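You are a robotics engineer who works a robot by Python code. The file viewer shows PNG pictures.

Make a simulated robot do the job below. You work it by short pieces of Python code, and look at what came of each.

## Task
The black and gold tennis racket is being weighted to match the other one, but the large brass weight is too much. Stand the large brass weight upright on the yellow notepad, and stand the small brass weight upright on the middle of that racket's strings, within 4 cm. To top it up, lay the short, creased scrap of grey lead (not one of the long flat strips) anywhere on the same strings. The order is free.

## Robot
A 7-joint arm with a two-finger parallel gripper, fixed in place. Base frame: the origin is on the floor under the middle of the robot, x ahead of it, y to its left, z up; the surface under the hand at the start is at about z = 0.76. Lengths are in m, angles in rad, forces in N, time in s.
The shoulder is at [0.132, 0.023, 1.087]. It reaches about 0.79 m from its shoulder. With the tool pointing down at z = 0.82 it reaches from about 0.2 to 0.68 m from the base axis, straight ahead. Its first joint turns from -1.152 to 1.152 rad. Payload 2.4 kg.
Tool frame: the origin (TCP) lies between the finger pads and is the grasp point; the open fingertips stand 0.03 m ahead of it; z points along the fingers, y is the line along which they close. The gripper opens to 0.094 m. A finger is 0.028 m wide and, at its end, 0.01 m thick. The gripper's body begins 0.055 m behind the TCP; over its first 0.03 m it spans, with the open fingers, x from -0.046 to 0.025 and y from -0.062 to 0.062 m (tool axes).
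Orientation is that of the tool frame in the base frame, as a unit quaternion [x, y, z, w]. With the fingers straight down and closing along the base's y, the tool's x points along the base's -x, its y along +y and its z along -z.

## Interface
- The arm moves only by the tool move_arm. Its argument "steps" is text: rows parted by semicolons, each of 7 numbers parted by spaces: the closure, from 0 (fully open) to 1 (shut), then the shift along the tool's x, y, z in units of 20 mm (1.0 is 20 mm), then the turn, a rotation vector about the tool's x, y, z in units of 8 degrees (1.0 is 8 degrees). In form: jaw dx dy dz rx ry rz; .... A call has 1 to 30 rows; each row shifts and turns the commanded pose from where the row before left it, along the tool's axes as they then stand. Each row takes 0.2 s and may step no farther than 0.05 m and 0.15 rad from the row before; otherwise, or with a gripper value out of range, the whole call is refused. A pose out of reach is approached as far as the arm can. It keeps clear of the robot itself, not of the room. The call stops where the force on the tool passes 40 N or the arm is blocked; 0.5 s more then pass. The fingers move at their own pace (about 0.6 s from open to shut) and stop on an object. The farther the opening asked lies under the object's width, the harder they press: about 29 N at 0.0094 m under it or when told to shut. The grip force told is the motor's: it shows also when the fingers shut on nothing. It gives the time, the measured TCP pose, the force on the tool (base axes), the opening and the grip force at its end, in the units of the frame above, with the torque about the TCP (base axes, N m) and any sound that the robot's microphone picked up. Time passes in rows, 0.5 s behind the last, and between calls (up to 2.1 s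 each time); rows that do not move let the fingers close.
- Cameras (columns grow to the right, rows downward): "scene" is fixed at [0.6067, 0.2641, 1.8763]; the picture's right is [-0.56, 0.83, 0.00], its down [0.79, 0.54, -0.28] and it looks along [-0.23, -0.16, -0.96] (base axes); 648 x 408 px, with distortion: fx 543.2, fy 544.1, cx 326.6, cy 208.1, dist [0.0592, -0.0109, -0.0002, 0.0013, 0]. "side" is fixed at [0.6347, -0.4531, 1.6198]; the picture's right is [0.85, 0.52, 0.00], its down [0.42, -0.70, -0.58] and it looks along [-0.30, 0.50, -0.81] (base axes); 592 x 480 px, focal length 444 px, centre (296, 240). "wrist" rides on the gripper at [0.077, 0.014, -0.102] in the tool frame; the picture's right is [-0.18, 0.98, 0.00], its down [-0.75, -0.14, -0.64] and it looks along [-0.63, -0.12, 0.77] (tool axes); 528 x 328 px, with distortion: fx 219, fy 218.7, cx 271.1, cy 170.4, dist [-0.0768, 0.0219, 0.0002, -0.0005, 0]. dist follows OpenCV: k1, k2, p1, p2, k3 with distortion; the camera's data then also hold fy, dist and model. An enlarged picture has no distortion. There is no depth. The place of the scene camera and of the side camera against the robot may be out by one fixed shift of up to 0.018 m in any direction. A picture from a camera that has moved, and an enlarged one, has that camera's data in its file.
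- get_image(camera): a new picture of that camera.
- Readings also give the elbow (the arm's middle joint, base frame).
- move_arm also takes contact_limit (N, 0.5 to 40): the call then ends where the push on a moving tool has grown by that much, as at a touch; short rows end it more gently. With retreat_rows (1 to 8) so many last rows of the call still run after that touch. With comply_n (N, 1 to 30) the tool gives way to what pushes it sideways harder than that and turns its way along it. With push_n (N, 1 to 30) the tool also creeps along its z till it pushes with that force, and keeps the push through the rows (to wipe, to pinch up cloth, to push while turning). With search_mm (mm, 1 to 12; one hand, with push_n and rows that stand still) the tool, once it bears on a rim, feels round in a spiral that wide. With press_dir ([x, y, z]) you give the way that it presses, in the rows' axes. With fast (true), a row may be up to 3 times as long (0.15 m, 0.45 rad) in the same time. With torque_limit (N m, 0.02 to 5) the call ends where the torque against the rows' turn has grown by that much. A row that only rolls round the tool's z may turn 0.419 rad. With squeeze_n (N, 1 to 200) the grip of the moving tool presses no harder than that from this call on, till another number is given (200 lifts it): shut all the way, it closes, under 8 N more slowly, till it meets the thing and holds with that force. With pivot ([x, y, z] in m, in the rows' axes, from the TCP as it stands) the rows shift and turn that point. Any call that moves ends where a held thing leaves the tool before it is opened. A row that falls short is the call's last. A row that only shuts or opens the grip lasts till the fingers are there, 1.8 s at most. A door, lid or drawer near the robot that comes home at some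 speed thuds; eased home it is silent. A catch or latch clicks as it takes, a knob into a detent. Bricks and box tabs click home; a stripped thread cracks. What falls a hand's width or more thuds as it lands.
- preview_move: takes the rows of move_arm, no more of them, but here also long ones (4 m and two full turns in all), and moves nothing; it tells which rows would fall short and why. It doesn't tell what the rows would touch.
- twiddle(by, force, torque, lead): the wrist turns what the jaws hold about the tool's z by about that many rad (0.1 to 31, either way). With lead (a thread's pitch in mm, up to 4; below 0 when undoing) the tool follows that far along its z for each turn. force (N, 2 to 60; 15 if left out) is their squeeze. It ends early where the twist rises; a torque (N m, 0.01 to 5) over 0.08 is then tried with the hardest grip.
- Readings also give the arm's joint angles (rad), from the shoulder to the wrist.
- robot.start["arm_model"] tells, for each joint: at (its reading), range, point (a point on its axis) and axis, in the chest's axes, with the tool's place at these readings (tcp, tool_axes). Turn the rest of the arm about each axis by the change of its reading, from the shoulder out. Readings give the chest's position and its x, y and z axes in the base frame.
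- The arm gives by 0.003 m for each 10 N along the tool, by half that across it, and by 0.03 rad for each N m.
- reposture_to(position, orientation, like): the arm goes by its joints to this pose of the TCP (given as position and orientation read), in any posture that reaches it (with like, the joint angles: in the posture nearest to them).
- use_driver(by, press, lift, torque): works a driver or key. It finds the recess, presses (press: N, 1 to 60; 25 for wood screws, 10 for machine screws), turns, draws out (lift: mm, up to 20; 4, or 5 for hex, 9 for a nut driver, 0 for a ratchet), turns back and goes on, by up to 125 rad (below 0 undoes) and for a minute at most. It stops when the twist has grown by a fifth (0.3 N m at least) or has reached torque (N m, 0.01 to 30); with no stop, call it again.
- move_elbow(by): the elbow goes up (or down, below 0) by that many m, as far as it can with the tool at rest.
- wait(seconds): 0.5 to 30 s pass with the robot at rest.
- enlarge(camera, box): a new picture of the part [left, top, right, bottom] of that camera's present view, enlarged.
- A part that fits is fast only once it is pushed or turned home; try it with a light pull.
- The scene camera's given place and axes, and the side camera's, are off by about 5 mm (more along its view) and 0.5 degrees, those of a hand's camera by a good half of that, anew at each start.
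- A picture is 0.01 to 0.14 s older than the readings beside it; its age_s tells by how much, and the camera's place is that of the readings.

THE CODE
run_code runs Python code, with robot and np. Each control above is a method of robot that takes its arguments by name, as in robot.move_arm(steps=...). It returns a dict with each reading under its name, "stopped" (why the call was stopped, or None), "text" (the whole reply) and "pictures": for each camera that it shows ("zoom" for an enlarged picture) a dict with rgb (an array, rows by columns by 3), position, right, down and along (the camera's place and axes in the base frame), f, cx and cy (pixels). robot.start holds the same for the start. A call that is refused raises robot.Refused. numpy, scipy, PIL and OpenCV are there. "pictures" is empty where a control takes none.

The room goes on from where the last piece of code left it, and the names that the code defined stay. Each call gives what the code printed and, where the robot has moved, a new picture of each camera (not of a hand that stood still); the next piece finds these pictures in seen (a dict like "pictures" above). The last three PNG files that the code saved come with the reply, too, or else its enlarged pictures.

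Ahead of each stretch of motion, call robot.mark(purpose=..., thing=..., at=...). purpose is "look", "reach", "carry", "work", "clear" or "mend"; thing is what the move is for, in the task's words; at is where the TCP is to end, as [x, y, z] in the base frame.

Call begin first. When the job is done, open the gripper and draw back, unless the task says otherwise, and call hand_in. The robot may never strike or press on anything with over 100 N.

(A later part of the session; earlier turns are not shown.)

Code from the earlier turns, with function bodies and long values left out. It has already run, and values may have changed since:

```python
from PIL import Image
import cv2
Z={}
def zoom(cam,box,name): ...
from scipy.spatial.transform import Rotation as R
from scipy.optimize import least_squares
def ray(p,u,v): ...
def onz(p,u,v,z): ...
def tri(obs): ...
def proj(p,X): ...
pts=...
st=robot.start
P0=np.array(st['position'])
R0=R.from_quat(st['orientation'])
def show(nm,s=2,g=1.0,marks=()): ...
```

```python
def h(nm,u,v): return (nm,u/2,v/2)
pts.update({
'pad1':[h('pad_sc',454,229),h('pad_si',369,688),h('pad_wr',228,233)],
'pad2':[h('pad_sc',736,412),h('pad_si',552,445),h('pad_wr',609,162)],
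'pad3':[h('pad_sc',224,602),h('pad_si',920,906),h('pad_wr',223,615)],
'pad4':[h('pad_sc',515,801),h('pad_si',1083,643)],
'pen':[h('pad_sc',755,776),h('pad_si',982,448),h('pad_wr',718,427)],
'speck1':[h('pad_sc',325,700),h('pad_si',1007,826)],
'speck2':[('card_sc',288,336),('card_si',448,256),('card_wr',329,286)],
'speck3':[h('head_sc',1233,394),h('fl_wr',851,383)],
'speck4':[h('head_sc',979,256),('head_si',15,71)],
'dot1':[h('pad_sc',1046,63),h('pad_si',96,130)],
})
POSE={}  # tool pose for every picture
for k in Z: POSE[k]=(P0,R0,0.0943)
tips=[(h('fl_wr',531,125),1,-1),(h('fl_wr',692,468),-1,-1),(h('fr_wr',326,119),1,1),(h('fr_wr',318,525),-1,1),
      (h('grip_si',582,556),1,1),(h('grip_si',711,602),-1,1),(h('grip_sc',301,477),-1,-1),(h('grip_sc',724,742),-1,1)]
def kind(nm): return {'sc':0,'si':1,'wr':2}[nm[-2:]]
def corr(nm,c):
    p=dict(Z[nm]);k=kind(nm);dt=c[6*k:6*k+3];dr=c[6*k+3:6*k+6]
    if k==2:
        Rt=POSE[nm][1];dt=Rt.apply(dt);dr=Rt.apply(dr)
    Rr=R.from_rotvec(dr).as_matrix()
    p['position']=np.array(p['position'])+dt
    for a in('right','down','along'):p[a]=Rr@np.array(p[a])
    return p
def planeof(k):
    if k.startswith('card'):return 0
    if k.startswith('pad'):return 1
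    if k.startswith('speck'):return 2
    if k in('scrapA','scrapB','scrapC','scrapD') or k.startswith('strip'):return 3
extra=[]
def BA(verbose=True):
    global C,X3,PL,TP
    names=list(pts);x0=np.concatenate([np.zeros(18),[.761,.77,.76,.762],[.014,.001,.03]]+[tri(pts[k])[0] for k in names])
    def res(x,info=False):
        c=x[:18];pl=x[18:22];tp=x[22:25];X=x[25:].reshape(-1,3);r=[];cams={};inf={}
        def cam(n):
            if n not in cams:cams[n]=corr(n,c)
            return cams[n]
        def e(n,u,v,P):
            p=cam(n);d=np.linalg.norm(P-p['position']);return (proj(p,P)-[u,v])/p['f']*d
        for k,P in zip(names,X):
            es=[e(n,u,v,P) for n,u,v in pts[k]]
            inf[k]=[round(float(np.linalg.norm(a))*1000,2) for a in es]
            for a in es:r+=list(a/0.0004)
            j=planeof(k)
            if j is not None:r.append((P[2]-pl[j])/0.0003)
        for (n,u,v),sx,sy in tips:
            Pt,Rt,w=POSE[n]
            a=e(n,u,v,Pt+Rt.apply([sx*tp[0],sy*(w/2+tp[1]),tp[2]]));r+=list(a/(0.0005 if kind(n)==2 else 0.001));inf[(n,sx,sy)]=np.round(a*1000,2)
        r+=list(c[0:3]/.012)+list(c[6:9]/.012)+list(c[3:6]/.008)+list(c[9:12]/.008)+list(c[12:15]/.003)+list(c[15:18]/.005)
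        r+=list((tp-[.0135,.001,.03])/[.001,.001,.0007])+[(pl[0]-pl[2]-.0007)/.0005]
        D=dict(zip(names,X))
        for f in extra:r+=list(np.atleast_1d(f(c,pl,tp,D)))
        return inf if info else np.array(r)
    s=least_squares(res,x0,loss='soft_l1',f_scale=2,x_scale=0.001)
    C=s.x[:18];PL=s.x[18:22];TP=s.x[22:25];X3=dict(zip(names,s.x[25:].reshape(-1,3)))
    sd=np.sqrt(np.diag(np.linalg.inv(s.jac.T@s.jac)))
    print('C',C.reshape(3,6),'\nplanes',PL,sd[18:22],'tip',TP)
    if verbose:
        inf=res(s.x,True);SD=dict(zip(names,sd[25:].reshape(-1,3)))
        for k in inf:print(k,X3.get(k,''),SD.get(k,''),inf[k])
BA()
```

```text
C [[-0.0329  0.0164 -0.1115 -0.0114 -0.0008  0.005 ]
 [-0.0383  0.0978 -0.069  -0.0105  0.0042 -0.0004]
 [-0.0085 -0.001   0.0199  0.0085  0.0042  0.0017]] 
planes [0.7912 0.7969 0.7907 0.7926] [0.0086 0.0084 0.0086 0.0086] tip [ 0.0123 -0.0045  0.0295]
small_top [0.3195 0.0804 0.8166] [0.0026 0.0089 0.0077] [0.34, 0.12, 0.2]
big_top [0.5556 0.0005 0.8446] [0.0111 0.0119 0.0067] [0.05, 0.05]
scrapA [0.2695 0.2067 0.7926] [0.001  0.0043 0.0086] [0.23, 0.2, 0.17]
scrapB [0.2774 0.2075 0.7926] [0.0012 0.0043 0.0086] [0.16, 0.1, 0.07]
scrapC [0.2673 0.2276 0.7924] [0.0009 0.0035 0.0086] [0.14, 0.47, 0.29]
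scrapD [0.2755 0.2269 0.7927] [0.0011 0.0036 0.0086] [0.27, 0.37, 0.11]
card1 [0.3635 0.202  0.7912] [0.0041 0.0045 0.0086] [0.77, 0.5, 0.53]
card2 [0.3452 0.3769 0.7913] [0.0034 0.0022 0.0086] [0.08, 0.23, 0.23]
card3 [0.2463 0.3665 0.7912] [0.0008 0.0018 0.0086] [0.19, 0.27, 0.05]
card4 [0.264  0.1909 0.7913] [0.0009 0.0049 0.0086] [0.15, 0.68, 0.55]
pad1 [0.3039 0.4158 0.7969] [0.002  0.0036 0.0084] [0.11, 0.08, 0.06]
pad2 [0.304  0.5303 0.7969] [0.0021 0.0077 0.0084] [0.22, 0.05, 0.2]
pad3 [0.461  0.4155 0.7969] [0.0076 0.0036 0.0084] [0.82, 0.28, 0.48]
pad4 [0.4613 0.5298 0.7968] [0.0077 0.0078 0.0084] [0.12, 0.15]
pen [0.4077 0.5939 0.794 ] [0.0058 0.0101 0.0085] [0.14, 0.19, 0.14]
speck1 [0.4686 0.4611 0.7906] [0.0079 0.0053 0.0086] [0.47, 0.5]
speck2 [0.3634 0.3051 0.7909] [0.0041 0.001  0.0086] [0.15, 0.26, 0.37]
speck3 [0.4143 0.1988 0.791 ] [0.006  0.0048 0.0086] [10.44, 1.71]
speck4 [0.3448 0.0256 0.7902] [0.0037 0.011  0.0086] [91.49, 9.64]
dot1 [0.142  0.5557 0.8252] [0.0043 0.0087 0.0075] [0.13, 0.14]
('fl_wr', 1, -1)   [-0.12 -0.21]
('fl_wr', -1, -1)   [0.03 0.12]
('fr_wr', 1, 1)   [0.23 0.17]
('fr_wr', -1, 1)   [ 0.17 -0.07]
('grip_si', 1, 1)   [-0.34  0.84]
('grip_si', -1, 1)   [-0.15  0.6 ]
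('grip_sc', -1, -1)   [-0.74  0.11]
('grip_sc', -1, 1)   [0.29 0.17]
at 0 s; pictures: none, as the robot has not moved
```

```python
del pts['speck3'],pts['speck4']
pts['speck2'].append(h('fl_wr',851,383)) if False else None
import inspect
_ls=least_squares
def least_squares(f,x0,**k):
    k.pop('loss',None);k.pop('f_scale',None);return _ls(f,x0,**k)
BA()
for (n,u,v),sx,sy in tips[:4]:
    print(n,R0.inv().apply(onz(Z[n],u,v,P0[2]-0.03)-P0))
```

```text
C [[ 0.0081  0.0079 -0.0072 -0.0081 -0.0048  0.0055]
 [ 0.0088 -0.0009  0.0029 -0.0066  0.0025 -0.0008]
 [ 0.0008  0.0007  0.005   0.0055  0.0026  0.0019]] 
planes [0.7581 0.7654 0.7578 0.7592] [0.0025 0.0024 0.0025 0.0024] tip [0.0139 0.0012 0.0297]
small_top [0.3292 0.0469 0.7863] [0.0012 0.0022 0.0023] [0.04, 0.17, 0.11]
big_top [ 0.5984 -0.0442  0.8172] [0.0029 0.003  0.0023] [0.04, 0.04]
scrapA [0.2723 0.1911 0.7591] [0.0008 0.0012 0.0025] [0.01, 0.1, 0.07]
scrapB [0.2813 0.1921 0.7592] [0.0009 0.0012 0.0025] [0.08, 0.13, 0.08]
scrapC [0.2698 0.215  0.759 ] [0.0008 0.001  0.0025] [0.32, 0.65, 0.29]
scrapD [0.279  0.2142 0.7594] [0.0008 0.001  0.0025] [0.11, 0.43, 0.23]
card1 [0.3795 0.1858 0.7579] [0.0013 0.0013 0.0025] [0.55, 0.4, 0.56]
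card2 [0.3586 0.3854 0.7582] [0.0011 0.0009 0.0025] [0.24, 0.28, 0.32]
card3 [0.2458 0.3736 0.7581] [0.0007 0.0008 0.0025] [0.18, 0.16, 0.03]
card4 [0.266  0.1732 0.758 ] [0.0009 0.0013 0.0025] [0.47, 0.54, 0.73]
pad1 [0.3115 0.4297 0.7653] [0.0009 0.0011 0.0024] [0.2, 0.29, 0.02]
pad2 [0.3116 0.5603 0.7655] [0.001  0.002  0.0025] [0.3, 0.05, 0.25]
pad3 [0.4907 0.4293 0.7654] [0.0019 0.0013 0.0025] [0.61, 0.22, 0.53]
pad4 [0.4909 0.56   0.7654] [0.002  0.0022 0.0025] [0.12, 0.13]
pen [0.4299 0.6327 0.7629] [0.0017 0.0026 0.0025] [0.15, 0.21, 0.25]
speck1 [0.4992 0.4819 0.7577] [0.002  0.0017 0.0025] [0.33, 0.34]
speck2 [0.3794 0.3035 0.758 ] [0.0012 0.0008 0.0025] [0.27, 0.21, 0.47]
dot1 [0.1271 0.5887 0.7982] [0.0015 0.0023 0.0025] [0.06, 0.06]
('fl_wr', 1, -1)   [-0.02 -0.1 ]
('fl_wr', -1, -1)   [0.13 0.17]
('fr_wr', 1, 1)   [0.1  0.21]
('fr_wr', -1, 1)   [ 0.02 -0.2 ]
('grip_si', 1, 1)   [-0.4   0.49]
('grip_si', -1, 1)   [-0.39  0.19]
('grip_sc', -1, -1)   [-0.36  0.05]
('grip_sc', -1, 1)   [ 0.28 -0.01]
fl_wr [ 0.0101 -0.0507  0.0299]
fl_wr [-0.0186 -0.0507  0.0299]
fr_wr [0.0102 0.0498 0.0301]
fr_wr [-0.0194  0.05    0.0301]
at 0 s; pictures: none, as the robot has not moved
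```

```python
def T(obs): return tri([(corr(n,C),u,v) for n,u,v in obs])
W=[(257,138),(268,198),(277,124),(288,191),(298,128),(307,181),(329,137),(332,152)]
S=[(369,212),(332,254),(386,226),(349,268),(409,235),(378,272),(424,260),(415,275)]
I=[(240,193),(283,218),(244,186),(290,207),(259,162),(295,177),(277,157),(290,161)]
for w,s,i in zip(W,S,I): print(*T([('scrap_wr',*w),('scrap_sc',*s),('scrap_si',*i)]))
# orthophotos of the strings at trial heights
def ortho(nm,x0,x1,y0,y1,z,res=0.00025):
    p=corr(nm,C);xs=np.arange(x0,x1,res);ys=np.arange(y0,y1,res)
    Y,X=np.meshgrid(ys,xs);D=np.stack([X,Y,np.full_like(X,z)],-1)-p['position']
    a=D@p['along'];u=p['cx']+p['f']*(D@p['right'])/a;v=p['cy']+p['f']*(D@p['down'])/a
    return cv2.remap(p['rgb'],u.astype('f4'),v.astype('f4'),cv2.INTER_LINEAR)
for box in [(.52,.57,-.1,-.02),(.63,.68,-.06,.02),(.56,.64,-.01,.05),(.56,.64,-.14,-.08)]:
    sc=[]
    for z in np.arange(.760,.785,.0005):
        a=ortho('head_sc',*box,z)[...,0].astype(float);b=ortho('head_si',*box,z)[...,0].astype(float)
        sc.append((np.corrcoef(a.ravel(),b.ravel())[0,1],z))
    print(box,sorted(sc)[-2:])
a=ortho('head_sc',.40,.80,-.24,.16,.77,.0005);b=ortho('head_si',.40,.80,-.24,.16,.77,.0005)
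Image.fromarray(np.hstack([a,b])).save('ortho.png')
```

```text
[0.2698 0.2191 0.7616] [0.0001 0.0003 0.0002]
[0.2786 0.2178 0.7618] [0.0001 0.0001 0.0001]
[0.2691 0.2222 0.7595] [0.0001 0.0003 0.0002]
[0.2784 0.221  0.761 ] [0.0001 0.0003 0.0002]
[0.2695 0.226  0.7622] [0.     0.0001 0.    ]
[0.277  0.2251 0.7633] [0.0002 0.0005 0.0004]
[0.2713 0.2298 0.7611] [0.0006 0.0002 0.0005]
[0.2737 0.2298 0.7612] [0.0002 0.0004 0.0005]
(0.52, 0.57, -0.1, -0.02) [(np.float64(0.919785549112113), np.float64(0.7724999999999986)), (np.float64(0.9439656647400368), np.float64(0.7729999999999986))]
(0.63, 0.68, -0.06, 0.02) [(np.float64(0.9228268981619026), np.float64(0.7724999999999986)), (np.float64(0.9463362265449526), np.float64(0.7719999999999987))]
(0.56, 0.64, -0.01, 0.05) [(np.float64(0.9283999009260657), np.float64(0.7724999999999986)), (np.float64(0.9395396484307624), np.float64(0.7719999999999987))]
(0.56, 0.64, -0.14, -0.08) [(np.float64(0.9166032978703084), np.float64(0.7724999999999986)), (np.float64(0.9315637400409291), np.float64(0.7729999999999986))]
at 0 s; pictures: ortho.png
```

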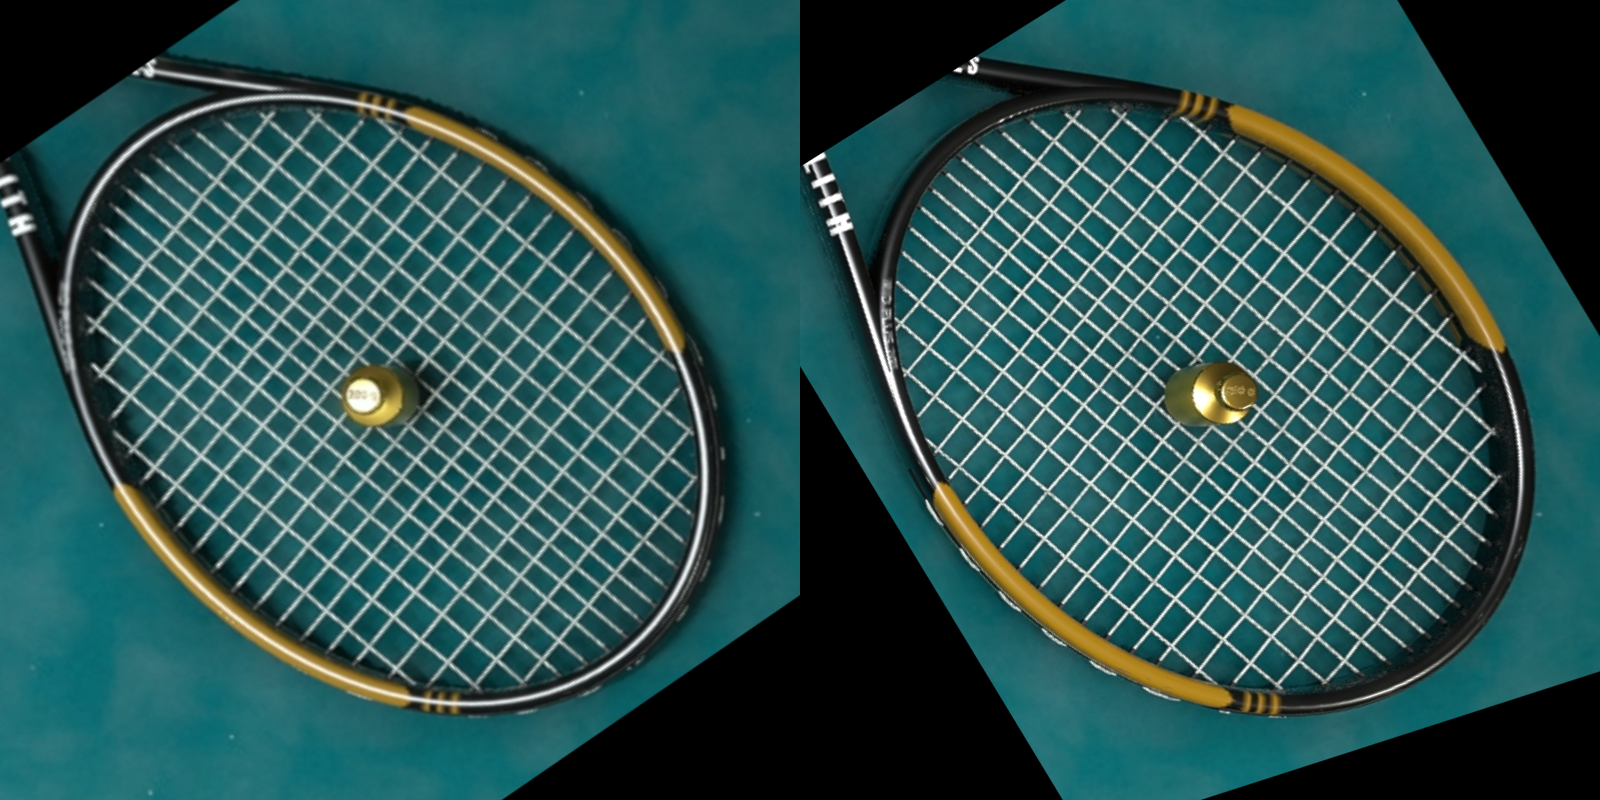

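```python
from scipy.spatial.transform import Slerp
def down(ydeg):
    a=np.radians(ydeg);y=np.array([np.cos(a),np.sin(a),0]);z=np.array([0,0,-1.]);return R.from_matrix(np.column_stack([np.cross(y,z),y,z]))
cur={'p':P0.copy(),'R':R0,'jaw':0.0}; last=st
def jaw(w): return float(np.clip(1-w/0.0943,0,1))
def rows_from(poses):
    p,Rr=cur['p'],cur['R'];out=[]
    for q,Rq,j in poses:
        d=Rr.inv().apply(q-p)/0.02;w=(Rr.inv()*Rq).as_rotvec()/np.radians(8)
        out.append(' '.join('%.4f'%a for a in [j,*d,*w]));p,Rr=q,Rq
    return '; '.join(out)
def prof(n,acc=.3):
    t=(np.arange(n)+.5)/n;v=np.minimum(1,np.minimum(t,1-t)/acc);return np.cumsum(v)/v.sum()
def path(ctrl,Rend=None,j=None,n=None,vmax=.04,jwin=(0,.8),rwin=(0,1)):
    from scipy.interpolate import BSpline
    P=np.array([cur['p']]+[np.array(c,float) for c in ctrl]);k=min(2,len(P)-1)
    kn=np.r_[[0]*k,np.linspace(0,1,len(P)-k+1),[1]*k];cv=BSpline(kn,P,k)(np.linspace(0,1,600))
    s=np.r_[0,np.cumsum(np.linalg.norm(np.diff(cv,axis=0),axis=1))]
    Rend=cur['R'] if Rend is None else Rend;j=cur['jaw'] if j is None else j
    ang=(cur['R'].inv()*Rend).magnitude()/(rwin[1]-rwin[0])
    if n is None:n=max(3,int(np.ceil(max(s[-1]/vmax,ang/.14)/.7)))
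    sl=Slerp([0,1],R.concatenate([cur['R'],Rend]));out=[]
    for u in prof(n):
        q=np.array([np.interp(u*s[-1],s,cv[:,i]) for i in range(3)])
        f=lambda w:float(np.clip((u-w[0])/(w[1]-w[0]),0,1))
        out.append((q,sl(f(rwin)),cur['jaw']+(j-cur['jaw'])*f(jwin)))
    return out
def run(poses,**kw):
    global last
    r=robot.move_arm(steps=rows_from(poses),**kw);last=r
    q,Rq,j=poses[-1]
    if r['stopped']:cur.update(p=np.array(r['position']),R=Rq,jaw=j)
    else:cur.update(p=np.array(q),R=Rq,jaw=j)
    print(r['text']);print('aim',q,'err mm',(np.array(r['position'])-q)*1000,'rot err',(R.from_quat(r['orientation'])*Rq.inv()).as_rotvec())
    return r
def zoom(cam,box,name,s=2,g=1.0):
    r=robot.enlarge(camera=cam,box=[int(round(b)) for b in box]);Z[name]=r['pictures']['zoom']
    POSE[name]=(np.array(last['position']),R.from_quat(last['orientation']),last['width']);show(name,s,g)
def zat(cam,X,half,name,s=2,g=1.0):
    p=robot.get_image(camera=cam)['pictures'][cam];Z['tmp_'+name[-2:]]=p
    POSE['tmp_'+name[-2:]]=(np.array(last['position']),R.from_quat(last['orientation']),last['width'])
    u,v=proj(corr('tmp_'+name[-2:],C),X);H,Wd=p['rgb'].shape[:2];hv=half*H/Wd
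    zoom(cam,[max(0,u-half),max(0,v-hv),min(Wd,u+half),min(H,v+hv)],name,s,g)
G=np.array([0.2743,0.2135,0.788])
ps=path([[G[0],G[1],0.92],[G[0],G[1],0.822]],down(6),jaw(0.018))
print(len(ps),robot.preview_move(steps=rows_from(ps))['text'])
robot.mark(purpose='reach',thing='short, creased scrap of grey lead',at=G.tolist())
run(ps)
zat('wrist',[0.275,0.212,0.759],70,'s1_wr',g=.7)
zat('side',[0.275,0.212,0.78],36,'s1_si',g=.7)
zoom('wrist',[0,0,528,328],'s1f_wr')
```

```text
15 every row is in reach
clock: 3.5
position: [0.2765, 0.2142, 0.823]
orientation: [0.669, 0.743, -0.002, 0.001]
wrist_force: [0.0, -0.4, 0.9]
wrist_torque: [-0.02, 0.01, 0.0]
width: 0.0181
gripper_force: 0.0
joint angles: [-0.031, -0.946, 0.859, 2.32, 0.009, -0.031, 2.438]
elbow: [0.2672, 0.2017, 1.2922]
joints allow a turn about the tool's z of: [3.316, -6.283]
chest position: [-0.0005, 0.0007, 1.1192]
chest axes: [[1.0, 0.0, 0.0], [0.0, 1.0, 0.0], [0.0, 0.0, 1.0]]
aim [0.2743 0.2135 0.822 ] err mm [2.2 0.7 1. ] rot err [-0.0043  0.0012  0.    ]
at 4 s; pictures: scene, wrist, side, s1_wr.png, s1_si.png, s1f_wr.png
```

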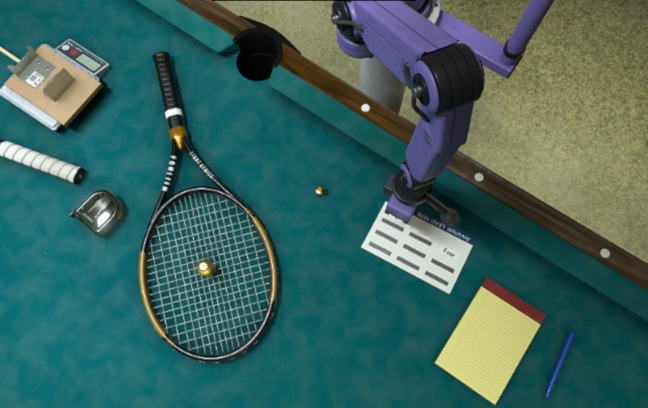

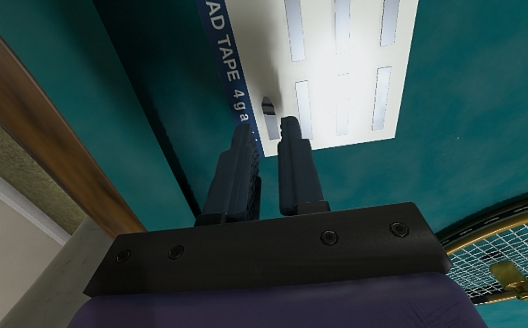

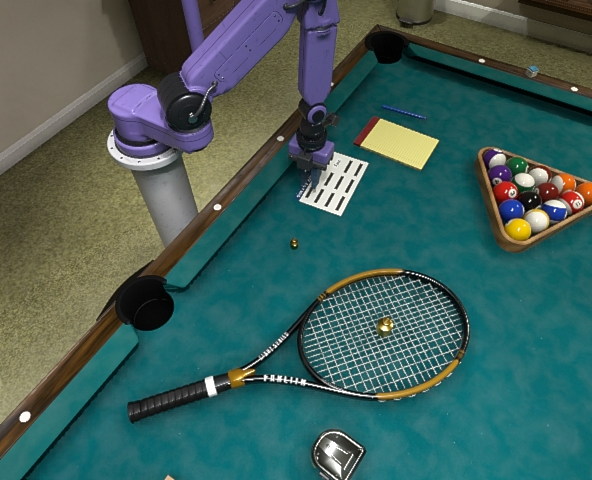

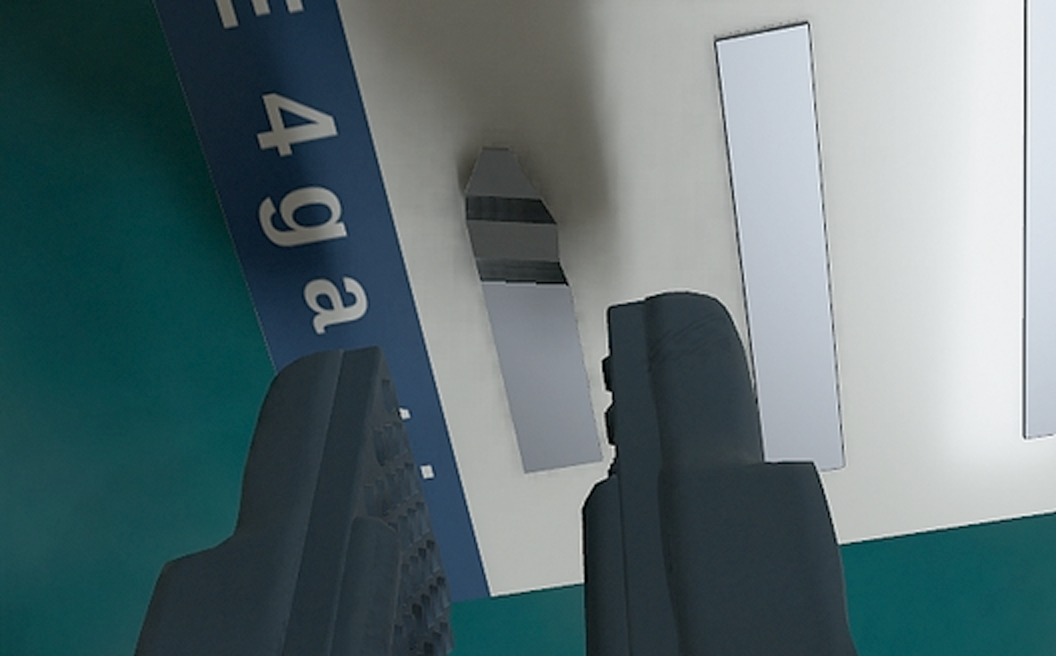

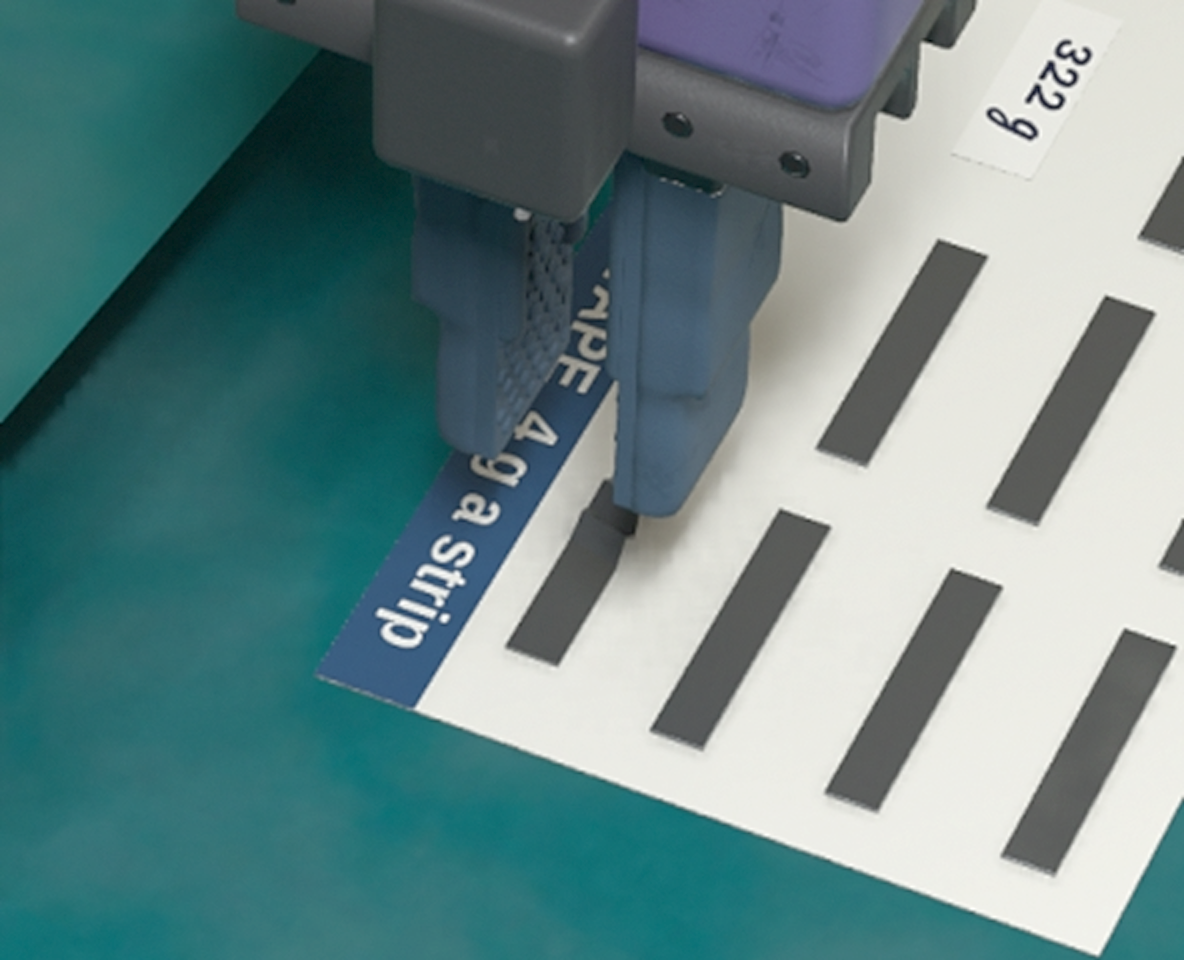

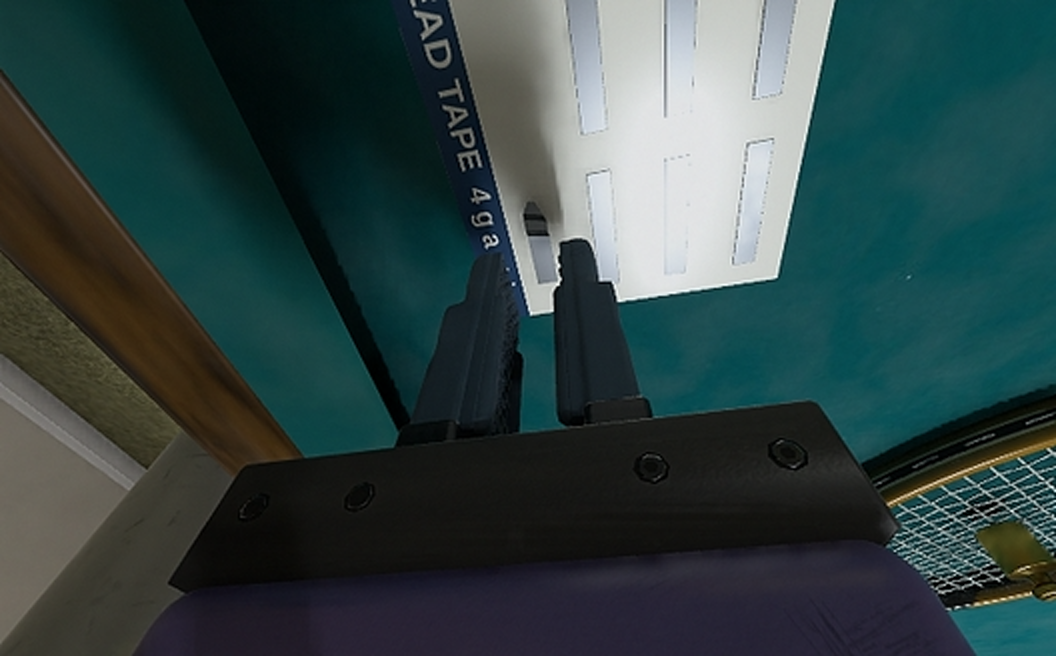

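```python
pts['scrapA']+= [h('s1_wr',525,473),h('s1_si',507,647)]
pts['scrapB']+= [h('s1_wr',602,461),h('s1_si',558,664)]
pts['scrapC']= [pts['scrapC'][0],pts['scrapC'][2],h('s1_wr',481,281)]
pts['scrapD']= [pts['scrapD'][0],pts['scrapD'][2],h('s1_wr',569,285)]
pts['card4']+= [h('s1_wr',491,597),h('s1_si',414,708)]
pts['card1']+= [h('s1f_wr',778,278),h('s1_si',1099,955)]
pts['strip1']=[h('s1_wr',716,41),h('s1_si',782,510),('scrap_si',431,187)]
pts['strip2']=[h('s1_wr',807,24),h('s1_si',830,527),('scrap_si',481,205)]
pts['speck3']=[h('s1f_wr',908,277),h('head_sc',1233,394),('card_sc',51,300)]
tips+=[(h('s1_wr',381,346),1,-1),(h('s1_wr',607,305),1,1),(h('s1_si',497,459),-1,-1),(h('s1_si',614,503),-1,1)]
BA()
print(Z['s1_wr']['position'],np.array(last['position'])+R.from_quat(last['orientation']).apply([.077,.014,-.102]))
print(Z['card_wr']['position'],P0+R0.apply([.077,.014,-.102]))
```

```text
C [[-0.0015  0.0037 -0.0169 -0.0029 -0.0109  0.005 ]
 [ 0.0019  0.0087 -0.0049 -0.0052 -0.0022 -0.0003]
 [-0.0016  0.0003  0.0074  0.0025  0.0027  0.0006]] 
planes [0.7605 0.7681 0.7613 0.7608] [0.0009 0.0011 0.0009 0.0009] tip [0.0141 0.0003 0.0295]
small_top [0.3299 0.0516 0.7878] [0.0006 0.0006 0.001 ] [0.19, 0.37, 0.39]
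big_top [ 0.5954 -0.0387  0.8199] [0.0011 0.0012 0.0014] [0.15, 0.15]
scrapA [0.2736 0.194  0.7607] [0.0003 0.0004 0.0009] [0.2, 0.13, 0.29, 0.48, 0.09]
scrapB [0.2825 0.195  0.7608] [0.0003 0.0004 0.0009] [0.17, 0.24, 0.5, 0.48, 0.25]
scrapC [0.2712 0.2178 0.7608] [0.0003 0.0004 0.001 ] [0.16, 0.44, 0.48]
scrapD [0.2804 0.2166 0.7608] [0.0003 0.0004 0.001 ] [0.24, 0.48, 0.52]
card1 [0.3796 0.1888 0.7602] [0.0004 0.0005 0.0009] [0.84, 0.26, 0.66, 0.51, 0.32]
card2 [0.3588 0.3858 0.7607] [0.0006 0.0005 0.001 ] [0.2, 0.37, 0.3]
card3 [0.2474 0.374  0.7604] [0.0005 0.0004 0.001 ] [0.12, 0.22, 0.04]
card4 [0.2676 0.1763 0.7602] [0.0003 0.0004 0.0009] [0.37, 0.46, 0.88, 0.68, 0.2]
pad1 [0.3122 0.4294 0.768 ] [0.0006 0.0004 0.0011] [0.2, 0.42, 0.1]
pad2 [0.3122 0.5587 0.7682] [0.0009 0.0006 0.0011] [0.28, 0.13, 0.3]
pad3 [0.4892 0.4293 0.7682] [0.0008 0.0007 0.0011] [0.83, 0.38, 0.55]
pad4 [0.4893 0.5587 0.7682] [0.001  0.0009 0.0011] [0.14, 0.21]
pen [0.429  0.6305 0.7658] [0.0011 0.0009 0.0012] [0.16, 0.26, 0.3]
speck1 [0.4976 0.4811 0.7612] [0.0009 0.0008 0.001 ] [0.38, 0.39]
speck2 [0.3793 0.3048 0.7612] [0.0005 0.0005 0.001 ] [0.14, 0.29, 0.09]
dot1 [0.1296 0.5867 0.7994] [0.0011 0.001  0.0015] [0.1, 0.1]
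strip1 [0.2958 0.2406 0.7607] [0.0003 0.0004 0.001 ] [0.09, 0.29, 0.17]
strip2 [0.3042 0.2415 0.7607] [0.0003 0.0004 0.001 ] [0.1, 0.19, 0.08]
speck3 [0.4341 0.188  0.762 ] [0.0006 0.0006 0.0009] [1.8, 8.06, 6.37]
('fl_wr', 1, -1)   [-1.27 -1.25]
('fl_wr', -1, -1)   [-0.68 -0.02]
('fr_wr', 1, 1)   [-0.24 -1.13]
('fr_wr', -1, 1)   [-0.37 -0.52]
('grip_si', 1, 1)   [-1.39 -0.39]
('grip_si', -1, 1)   [-0.67 -0.3 ]
('grip_sc', -1, -1)   [0.19 0.22]
('grip_sc', -1, 1)   [0.36 0.06]
('s1_wr', 1, -1)   [1.34 1.19]
('s1_wr', 1, 1)   [0.5  1.53]
('s1_si', -1, -1)   [0.2  1.57]
('s1_si', -1, 1)   [-0.35  0.96]
[0.2831 0.294  0.9248] [0.2825 0.2927 0.9247]
[0.1792 0.3378 1.1518] [0.178  0.3357 1.1513]
at 4 s; pictures: none, as the robot has not moved
```

```python
del pts['speck3']
def camR(p): return R.from_matrix(np.column_stack([p['right'],p['down'],p['along']]))
def pid(n): return tuple(np.round(POSE[n][0],4))
NM=np.array([.077,.014,-.102])
NR=R.concatenate([POSE[n][1].inv()*camR(Z[n]) for n in('card_wr','s1_wr')]);print(NR.as_rotvec());NR=NR.mean()
PN={};BASE={}
def basepose(n):
    k=pid(n)
    if k not in BASE:
        Pt,Rt,_=POSE[n];w=[m for m in Z if m.endswith('wr') and pid(m)==k]
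        if not w:return Pt,Rt
        Rc=camR(Z[w[0]])*NR.inv();Pc=Z[w[0]]['position']-Rc.apply(NM)
        BASE[k]=((Pt+Pc)/2,R.concatenate([Rt,Rc]).mean())
    return BASE[k]
def tool(n,pn=None):
    pn=PN if pn is None else pn
    Pt,Rt=basepose(n);d=pn.get(pid(n),np.zeros(6));return Pt+d[:3],R.from_rotvec(d[3:])*Rt
def corr(nm,c,pn=None):
    p=dict(Z[nm]);k=kind(nm);dt=c[6*k:6*k+3];dr=R.from_rotvec(c[6*k+3:6*k+6])
    if k==2:
        Pt,Rt=tool(nm,pn);p['position']=Pt+Rt.apply(NM+dt);M=(Rt*dr*NR).as_matrix()
    else:
        p['position']=p['position']+dt;M=(dr*camR(p)).as_matrix()
    p['right'],p['down'],p['along']=M.T
    return p
def BA(verbose=True):
    global C,X3,PL,TP,PN
    names=list(pts);ids=sorted({pid(o[0]) for k in pts for o in pts[k] if kind(o[0])==2}|{pid(t[0][0]) for t in tips});m=25+6*len(ids)
    x0=np.concatenate([np.zeros(18),[.761,.77,.76,.762],[.014,.001,.03],np.zeros(6*len(ids))]+[tri(pts[k])[0] for k in names])
    def res(x,info=False):
        c=x[:18];pl=x[18:22];tp=x[22:25];pn=dict(zip(ids,x[25:m].reshape(-1,6)));X=x[m:].reshape(-1,3);r=[];cams={};inf={}
        def e(n,u,v,P):
            if n not in cams:cams[n]=corr(n,c,pn)
            p=cams[n];return (proj(p,P)-[u,v])/p['f']*((P-p['position'])@p['along'])
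        for k,P in zip(names,X):
            es=[e(n,u,v,P) for n,u,v in pts[k]];inf[k]=[round(float(np.linalg.norm(a))*1000,2) for a in es]
            for a in es:r+=list(a/0.0003)
            j=planeof(k)
            if j is not None:r.append((P[2]-pl[j])/0.0002)
        for (n,u,v),sx,sy in tips:
            Pt,Rt=tool(n,pn);w=POSE[n][2]
            a=e(n,u,v,Pt+Rt.apply([sx*tp[0],sy*(w/2+tp[1]),tp[2]]));r+=list(a/(0.0003 if kind(n)==2 else 0.0006));inf[(n,sx,sy)]=np.round(a*1000,2)
        r+=list(c[0:3]/.012)+list(c[6:9]/.012)+list(c[3:6]/.007)+list(c[9:12]/.007)+list(c[12:15]/.003)+list(c[15:18]/.004)
        for d in pn.values():r+=list(d[:3]/.0007)+list(d[3:]/.002)
        r+=list((tp-[.0135,.001,.0298])/[.001,.001,.0004])+[(pl[0]-pl[2]-.0005)/.0005]
        D=dict(zip(names,X))
        for f in extra:r+=list(np.atleast_1d(f(c,pl,tp,D)))
        return inf if info else np.array(r)
    s=_ls(res,x0,x_scale=0.001)
    C=s.x[:18];PL=s.x[18:22];TP=s.x[22:25];PN=dict(zip(ids,s.x[25:m].reshape(-1,6)));X3=dict(zip(names,s.x[m:].reshape(-1,3)))
    sd=np.sqrt(np.diag(np.linalg.inv(s.jac.T@s.jac)))
    print('C',C.reshape(3,6),'\nplanes',PL,sd[18:22],'tip',TP,'cost',s.cost);print(np.array(list(PN.values())))
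    if verbose:
        inf=res(s.x,True);SD=dict(zip(names,sd[m:].reshape(-1,3)))
        for k in inf:print(k,X3.get(k,''),SD.get(k,''),inf[k])
BA()
Pt,Rt=tool('s1_wr');print(Pt)
for k in 'ABCD':print(k,Rt.inv().apply(X3['scrap'+k]-Pt))
```

```text
[[-0.5031 -0.6106  1.6746]
 [-0.5036 -0.6086  1.6771]]
C [[ 0.0048  0.0108 -0.0111 -0.0087 -0.0076  0.0077]
 [ 0.0082  0.0054  0.0011 -0.0069  0.0003  0.0013]
 [-0.001   0.0023  0.0058  0.0057  0.001   0.0004]] 
planes [0.7599 0.7673 0.7598 0.7607] [0.0009 0.001  0.001  0.0009] tip [0.0138 0.0007 0.0297] cost 35.0229946414459
[[ 0.0004  0.0003  0.0003 -0.0005 -0.0001  0.0004]
 [-0.0005 -0.0003 -0.0003 -0.0001  0.001  -0.001 ]]
small_top [0.3309 0.0497 0.7878] [0.0008 0.0009 0.001 ] [0.06, 0.22, 0.14]
big_top [ 0.5988 -0.0404  0.8191] [0.0014 0.0014 0.0012] [0.02, 0.01]
scrapA [0.2742 0.193  0.7607] [0.0006 0.0006 0.0009] [0.02, 0.09, 0.04, 0.07, 0.15]
scrapB [0.2831 0.194  0.7608] [0.0006 0.0006 0.0009] [0.13, 0.16, 0.21, 0.05, 0.17]
scrapC [0.2717 0.217  0.7607] [0.0006 0.0006 0.0009] [0.04, 0.16, 0.14]
scrapD [0.2809 0.2158 0.7607] [0.0006 0.0006 0.0009] [0.08, 0.23, 0.16]
card1 [0.3809 0.1878 0.7598] [0.0007 0.0007 0.0009] [0.47, 0.31, 0.69, 0.31, 0.25]
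card2 [0.3596 0.3864 0.76  ] [0.0007 0.0007 0.0009] [0.24, 0.27, 0.34]
card3 [0.2475 0.3743 0.7599] [0.0007 0.0007 0.0009] [0.12, 0.15, 0.06]
card4 [0.2681 0.1752 0.7598] [0.0006 0.0007 0.0009] [0.39, 0.38, 0.79, 0.26, 0.31]
pad1 [0.3127 0.4302 0.7672] [0.0007 0.0008 0.001 ] [0.22, 0.37, 0.04]
pad2 [0.3126 0.56   0.7674] [0.0009 0.0011 0.001 ] [0.2, 0.02, 0.21]
pad3 [0.4909 0.4303 0.7674] [0.001 0.001 0.001] [0.53, 0.24, 0.41]
pad4 [0.4908 0.5604 0.7673] [0.0012 0.0013 0.001 ] [0.15, 0.14]
pen [0.43   0.6323 0.765 ] [0.0012 0.0014 0.0012] [0.2, 0.2, 0.32]
speck1 [0.4992 0.4826 0.7598] [0.0011 0.0011 0.001 ] [0.28, 0.29]
speck2 [0.3804 0.3049 0.7599] [0.0007 0.0007 0.001 ] [0.25, 0.19, 0.41]
dot1 [0.129  0.5878 0.7994] [0.0012 0.0013 0.0013] [0.02, 0.02]
strip1 [0.2965 0.2397 0.7607] [0.0006 0.0006 0.0009] [0.09, 0.28, 0.18]
strip2 [0.305  0.2405 0.7607] [0.0006 0.0006 0.0009] [0.07, 0.16, 0.1]
('fl_wr', 1, -1)   [-0.11 -0.19]
('fl_wr', -1, -1)   [0.07 0.15]
('fr_wr', 1, 1)   [0.15 0.1 ]
('fr_wr', -1, 1)   [ 0.05 -0.2 ]
('grip_si', 1, 1)   [-0.34  0.22]
('grip_si', -1, 1)   [-0.36 -0.  ]
('grip_sc', -1, -1)   [-0.11 -0.06]
('grip_sc', -1, 1)   [ 0.2  -0.13]
('s1_wr', 1, -1)   [ 0.06 -0.07]
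('s1_wr', 1, 1)   [-0.06  0.2 ]
('s1_si', -1, -1)   [-0.1   0.39]
('s1_si', -1, 1)   [-0.02  0.01]
[0.2764 0.2145 0.8228]
A [-0.021  -0.0043  0.0622]
B [-0.0209  0.0047  0.0621]
C [ 0.0032 -0.0043  0.0621]
D [0.001  0.0048 0.062 ]
at 4 s; pictures: none, as the robot has not moved
```

```python
def dz_rows(mm,j=None,dxy=(0,0)):
    out=[];p=cur['p'].copy();tot=np.cumsum(mm)/1000
    for t in tot:
        f=min(1,abs(t)/(abs(tot[-1])*.6))
        out.append((p+[dxy[0]*f,dxy[1]*f,t],cur['R'],cur['jaw'] if j is None else j))
    return out
r=run(dz_rows([-5]*5+[-3,-2,-1,-.7]+[-.5]*7),contact_limit=2.0)
zoom('wrist',[210,85,330,160],'s2_wr',g=.7)
zat('side',[0.276,0.212,0.77],25,'s2_si',g=.7)
```

```text
clock: 6.4
position: [0.2763, 0.2135, 0.7897]
orientation: [0.669, 0.743, -0.002, 0.0]
wrist_force: [-0.1, 0.2, 0.5]
wrist_torque: [0.01, -0.03, 0.03]
width: 0.0181
gripper_force: 0.1
joint angles: [-0.031, -0.942, 0.986, 2.271, 0.0, -0.11, 2.442]
elbow: [0.2817, 0.2181, 1.2567]
joints allow a turn about the tool's z of: [0.698, -6.283]
chest position: [-0.0005, 0.0007, 1.1192]
chest axes: [[1.0, 0.0, 0.0], [0.0, 1.0, 0.0], [0.0, 0.0, 1.0]]
stopped in row 12: the force on the tool changed by as much as was asked; the commanded pose now lies on the row's line, as far along as the tool got
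aim [0.2743 0.2135 0.7868] err mm [2.  0.  2.9] rot err [-0.003   0.0027  0.    ]
at 6 s; pictures: scene, wrist, side, s2_wr.png, s2_si.png
```

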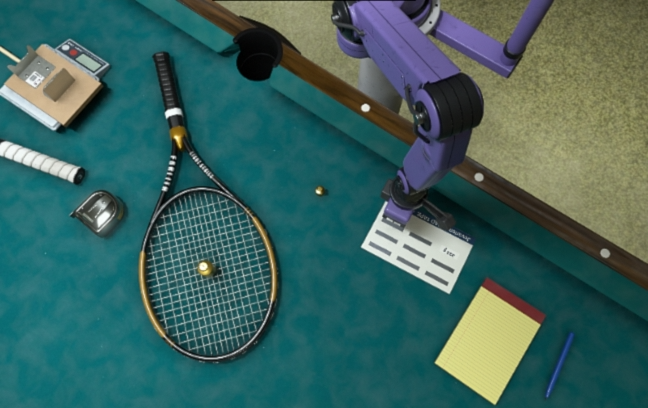

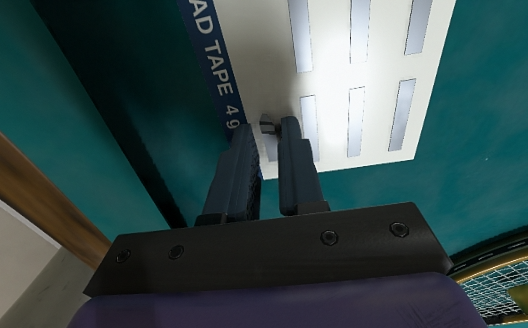

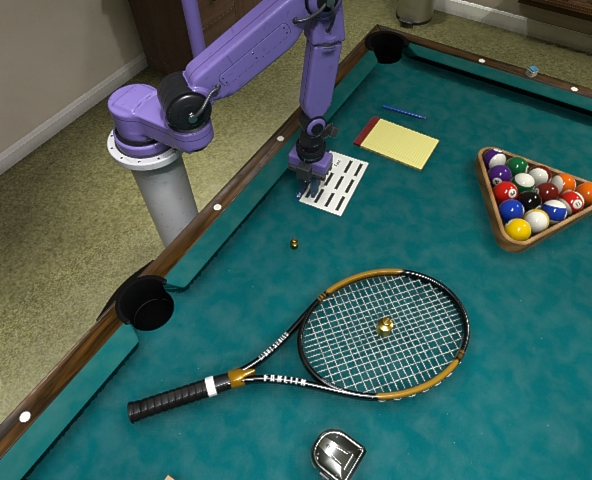

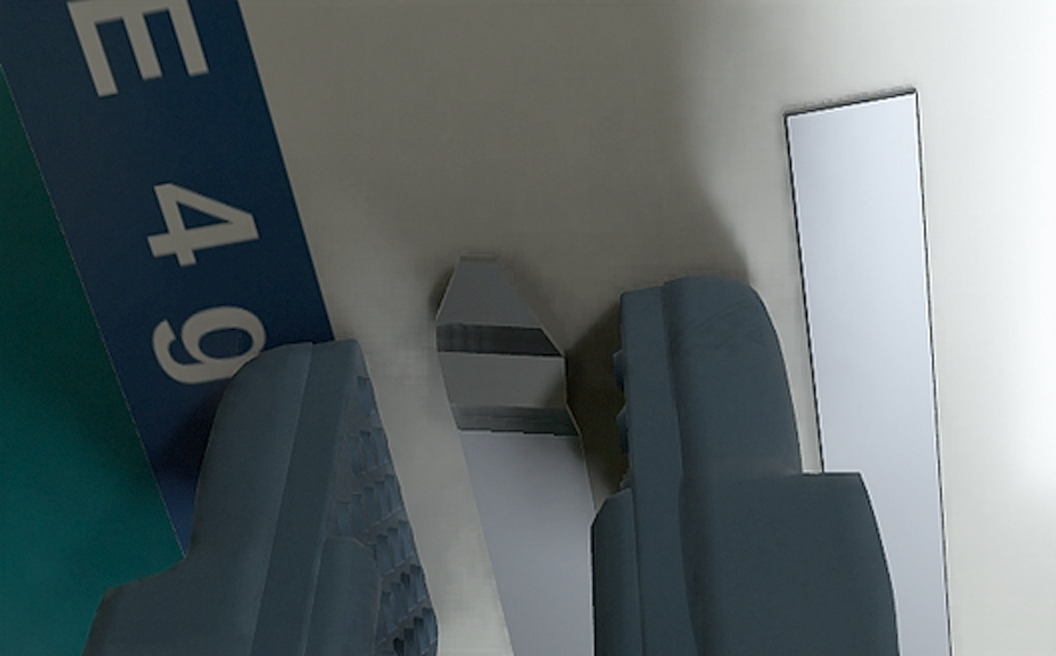

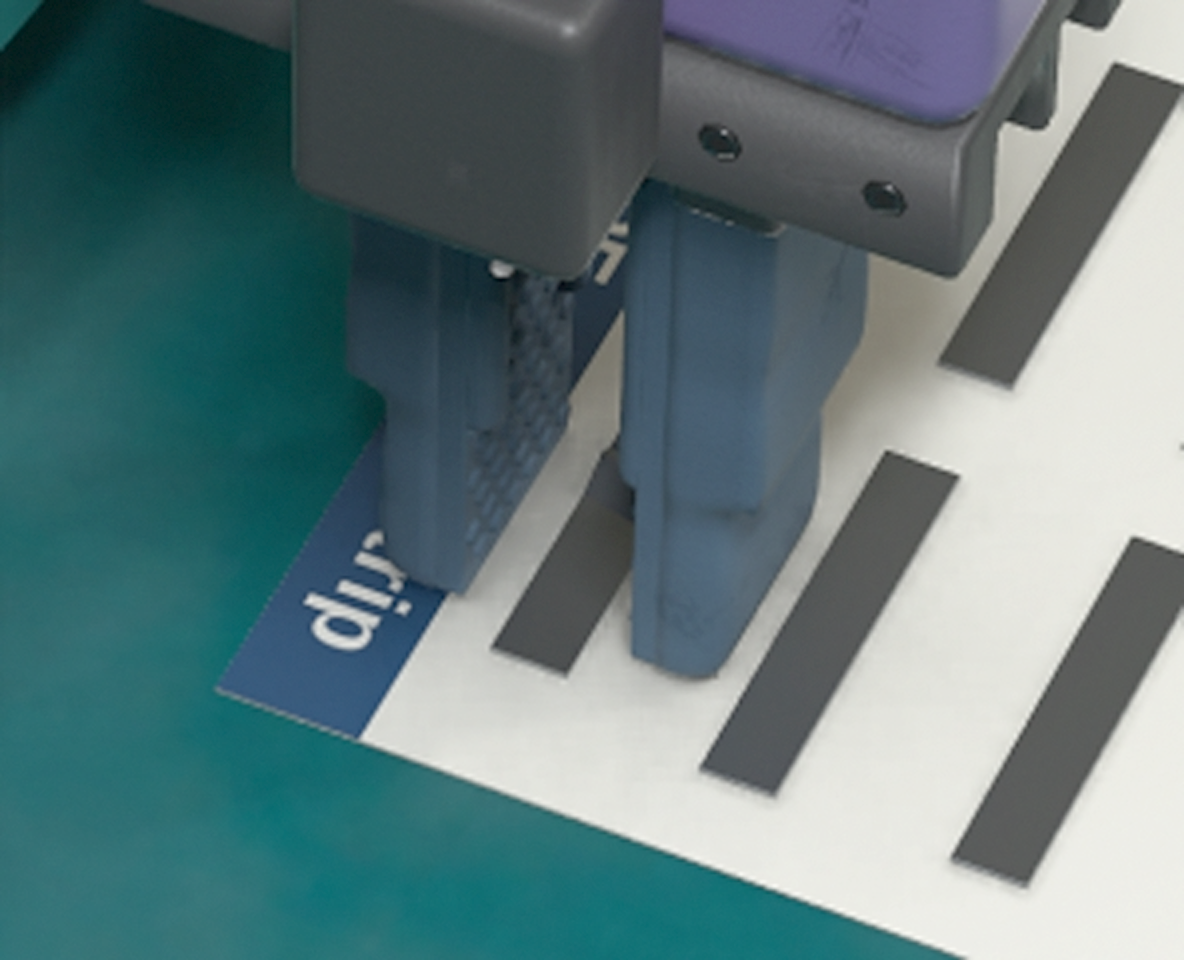

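```python
r=run([(cur['p'],cur['R'],1.0)],squeeze_n=12)
zoom('wrist',[210,85,330,160],'s3_wr',g=.7)
zat('side',[0.276,0.212,0.77],25,'s3_si',g=.7)
```

```text
clock: 7.3
position: [0.2764, 0.2135, 0.7897]
orientation: [0.669, 0.743, -0.002, 0.0]
wrist_force: [0.0, 0.3, 0.0]
mean force: [0.12, 0.16, 0.12]
wrist_torque: [0.01, -0.01, -0.03]
width: 0.0088
gripper_force: 12.5
joint angles: [-0.031, -0.942, 0.986, 2.271, 0.0, -0.11, 2.44]
elbow: [0.2817, 0.2181, 1.2567]
joints allow a turn about the tool's z of: [0.698, -6.283]
chest position: [-0.0005, 0.0007, 1.1192]
chest axes: [[1.0, 0.0, 0.0], [0.0, 1.0, 0.0], [0.0, 0.0, 1.0]]
aim [0.2763 0.2135 0.7897] err mm [0.1 0.  0. ] rot err [-0.003   0.0027  0.    ]
at 7 s; pictures: scene, wrist, side, s3_wr.png, s3_si.png
```

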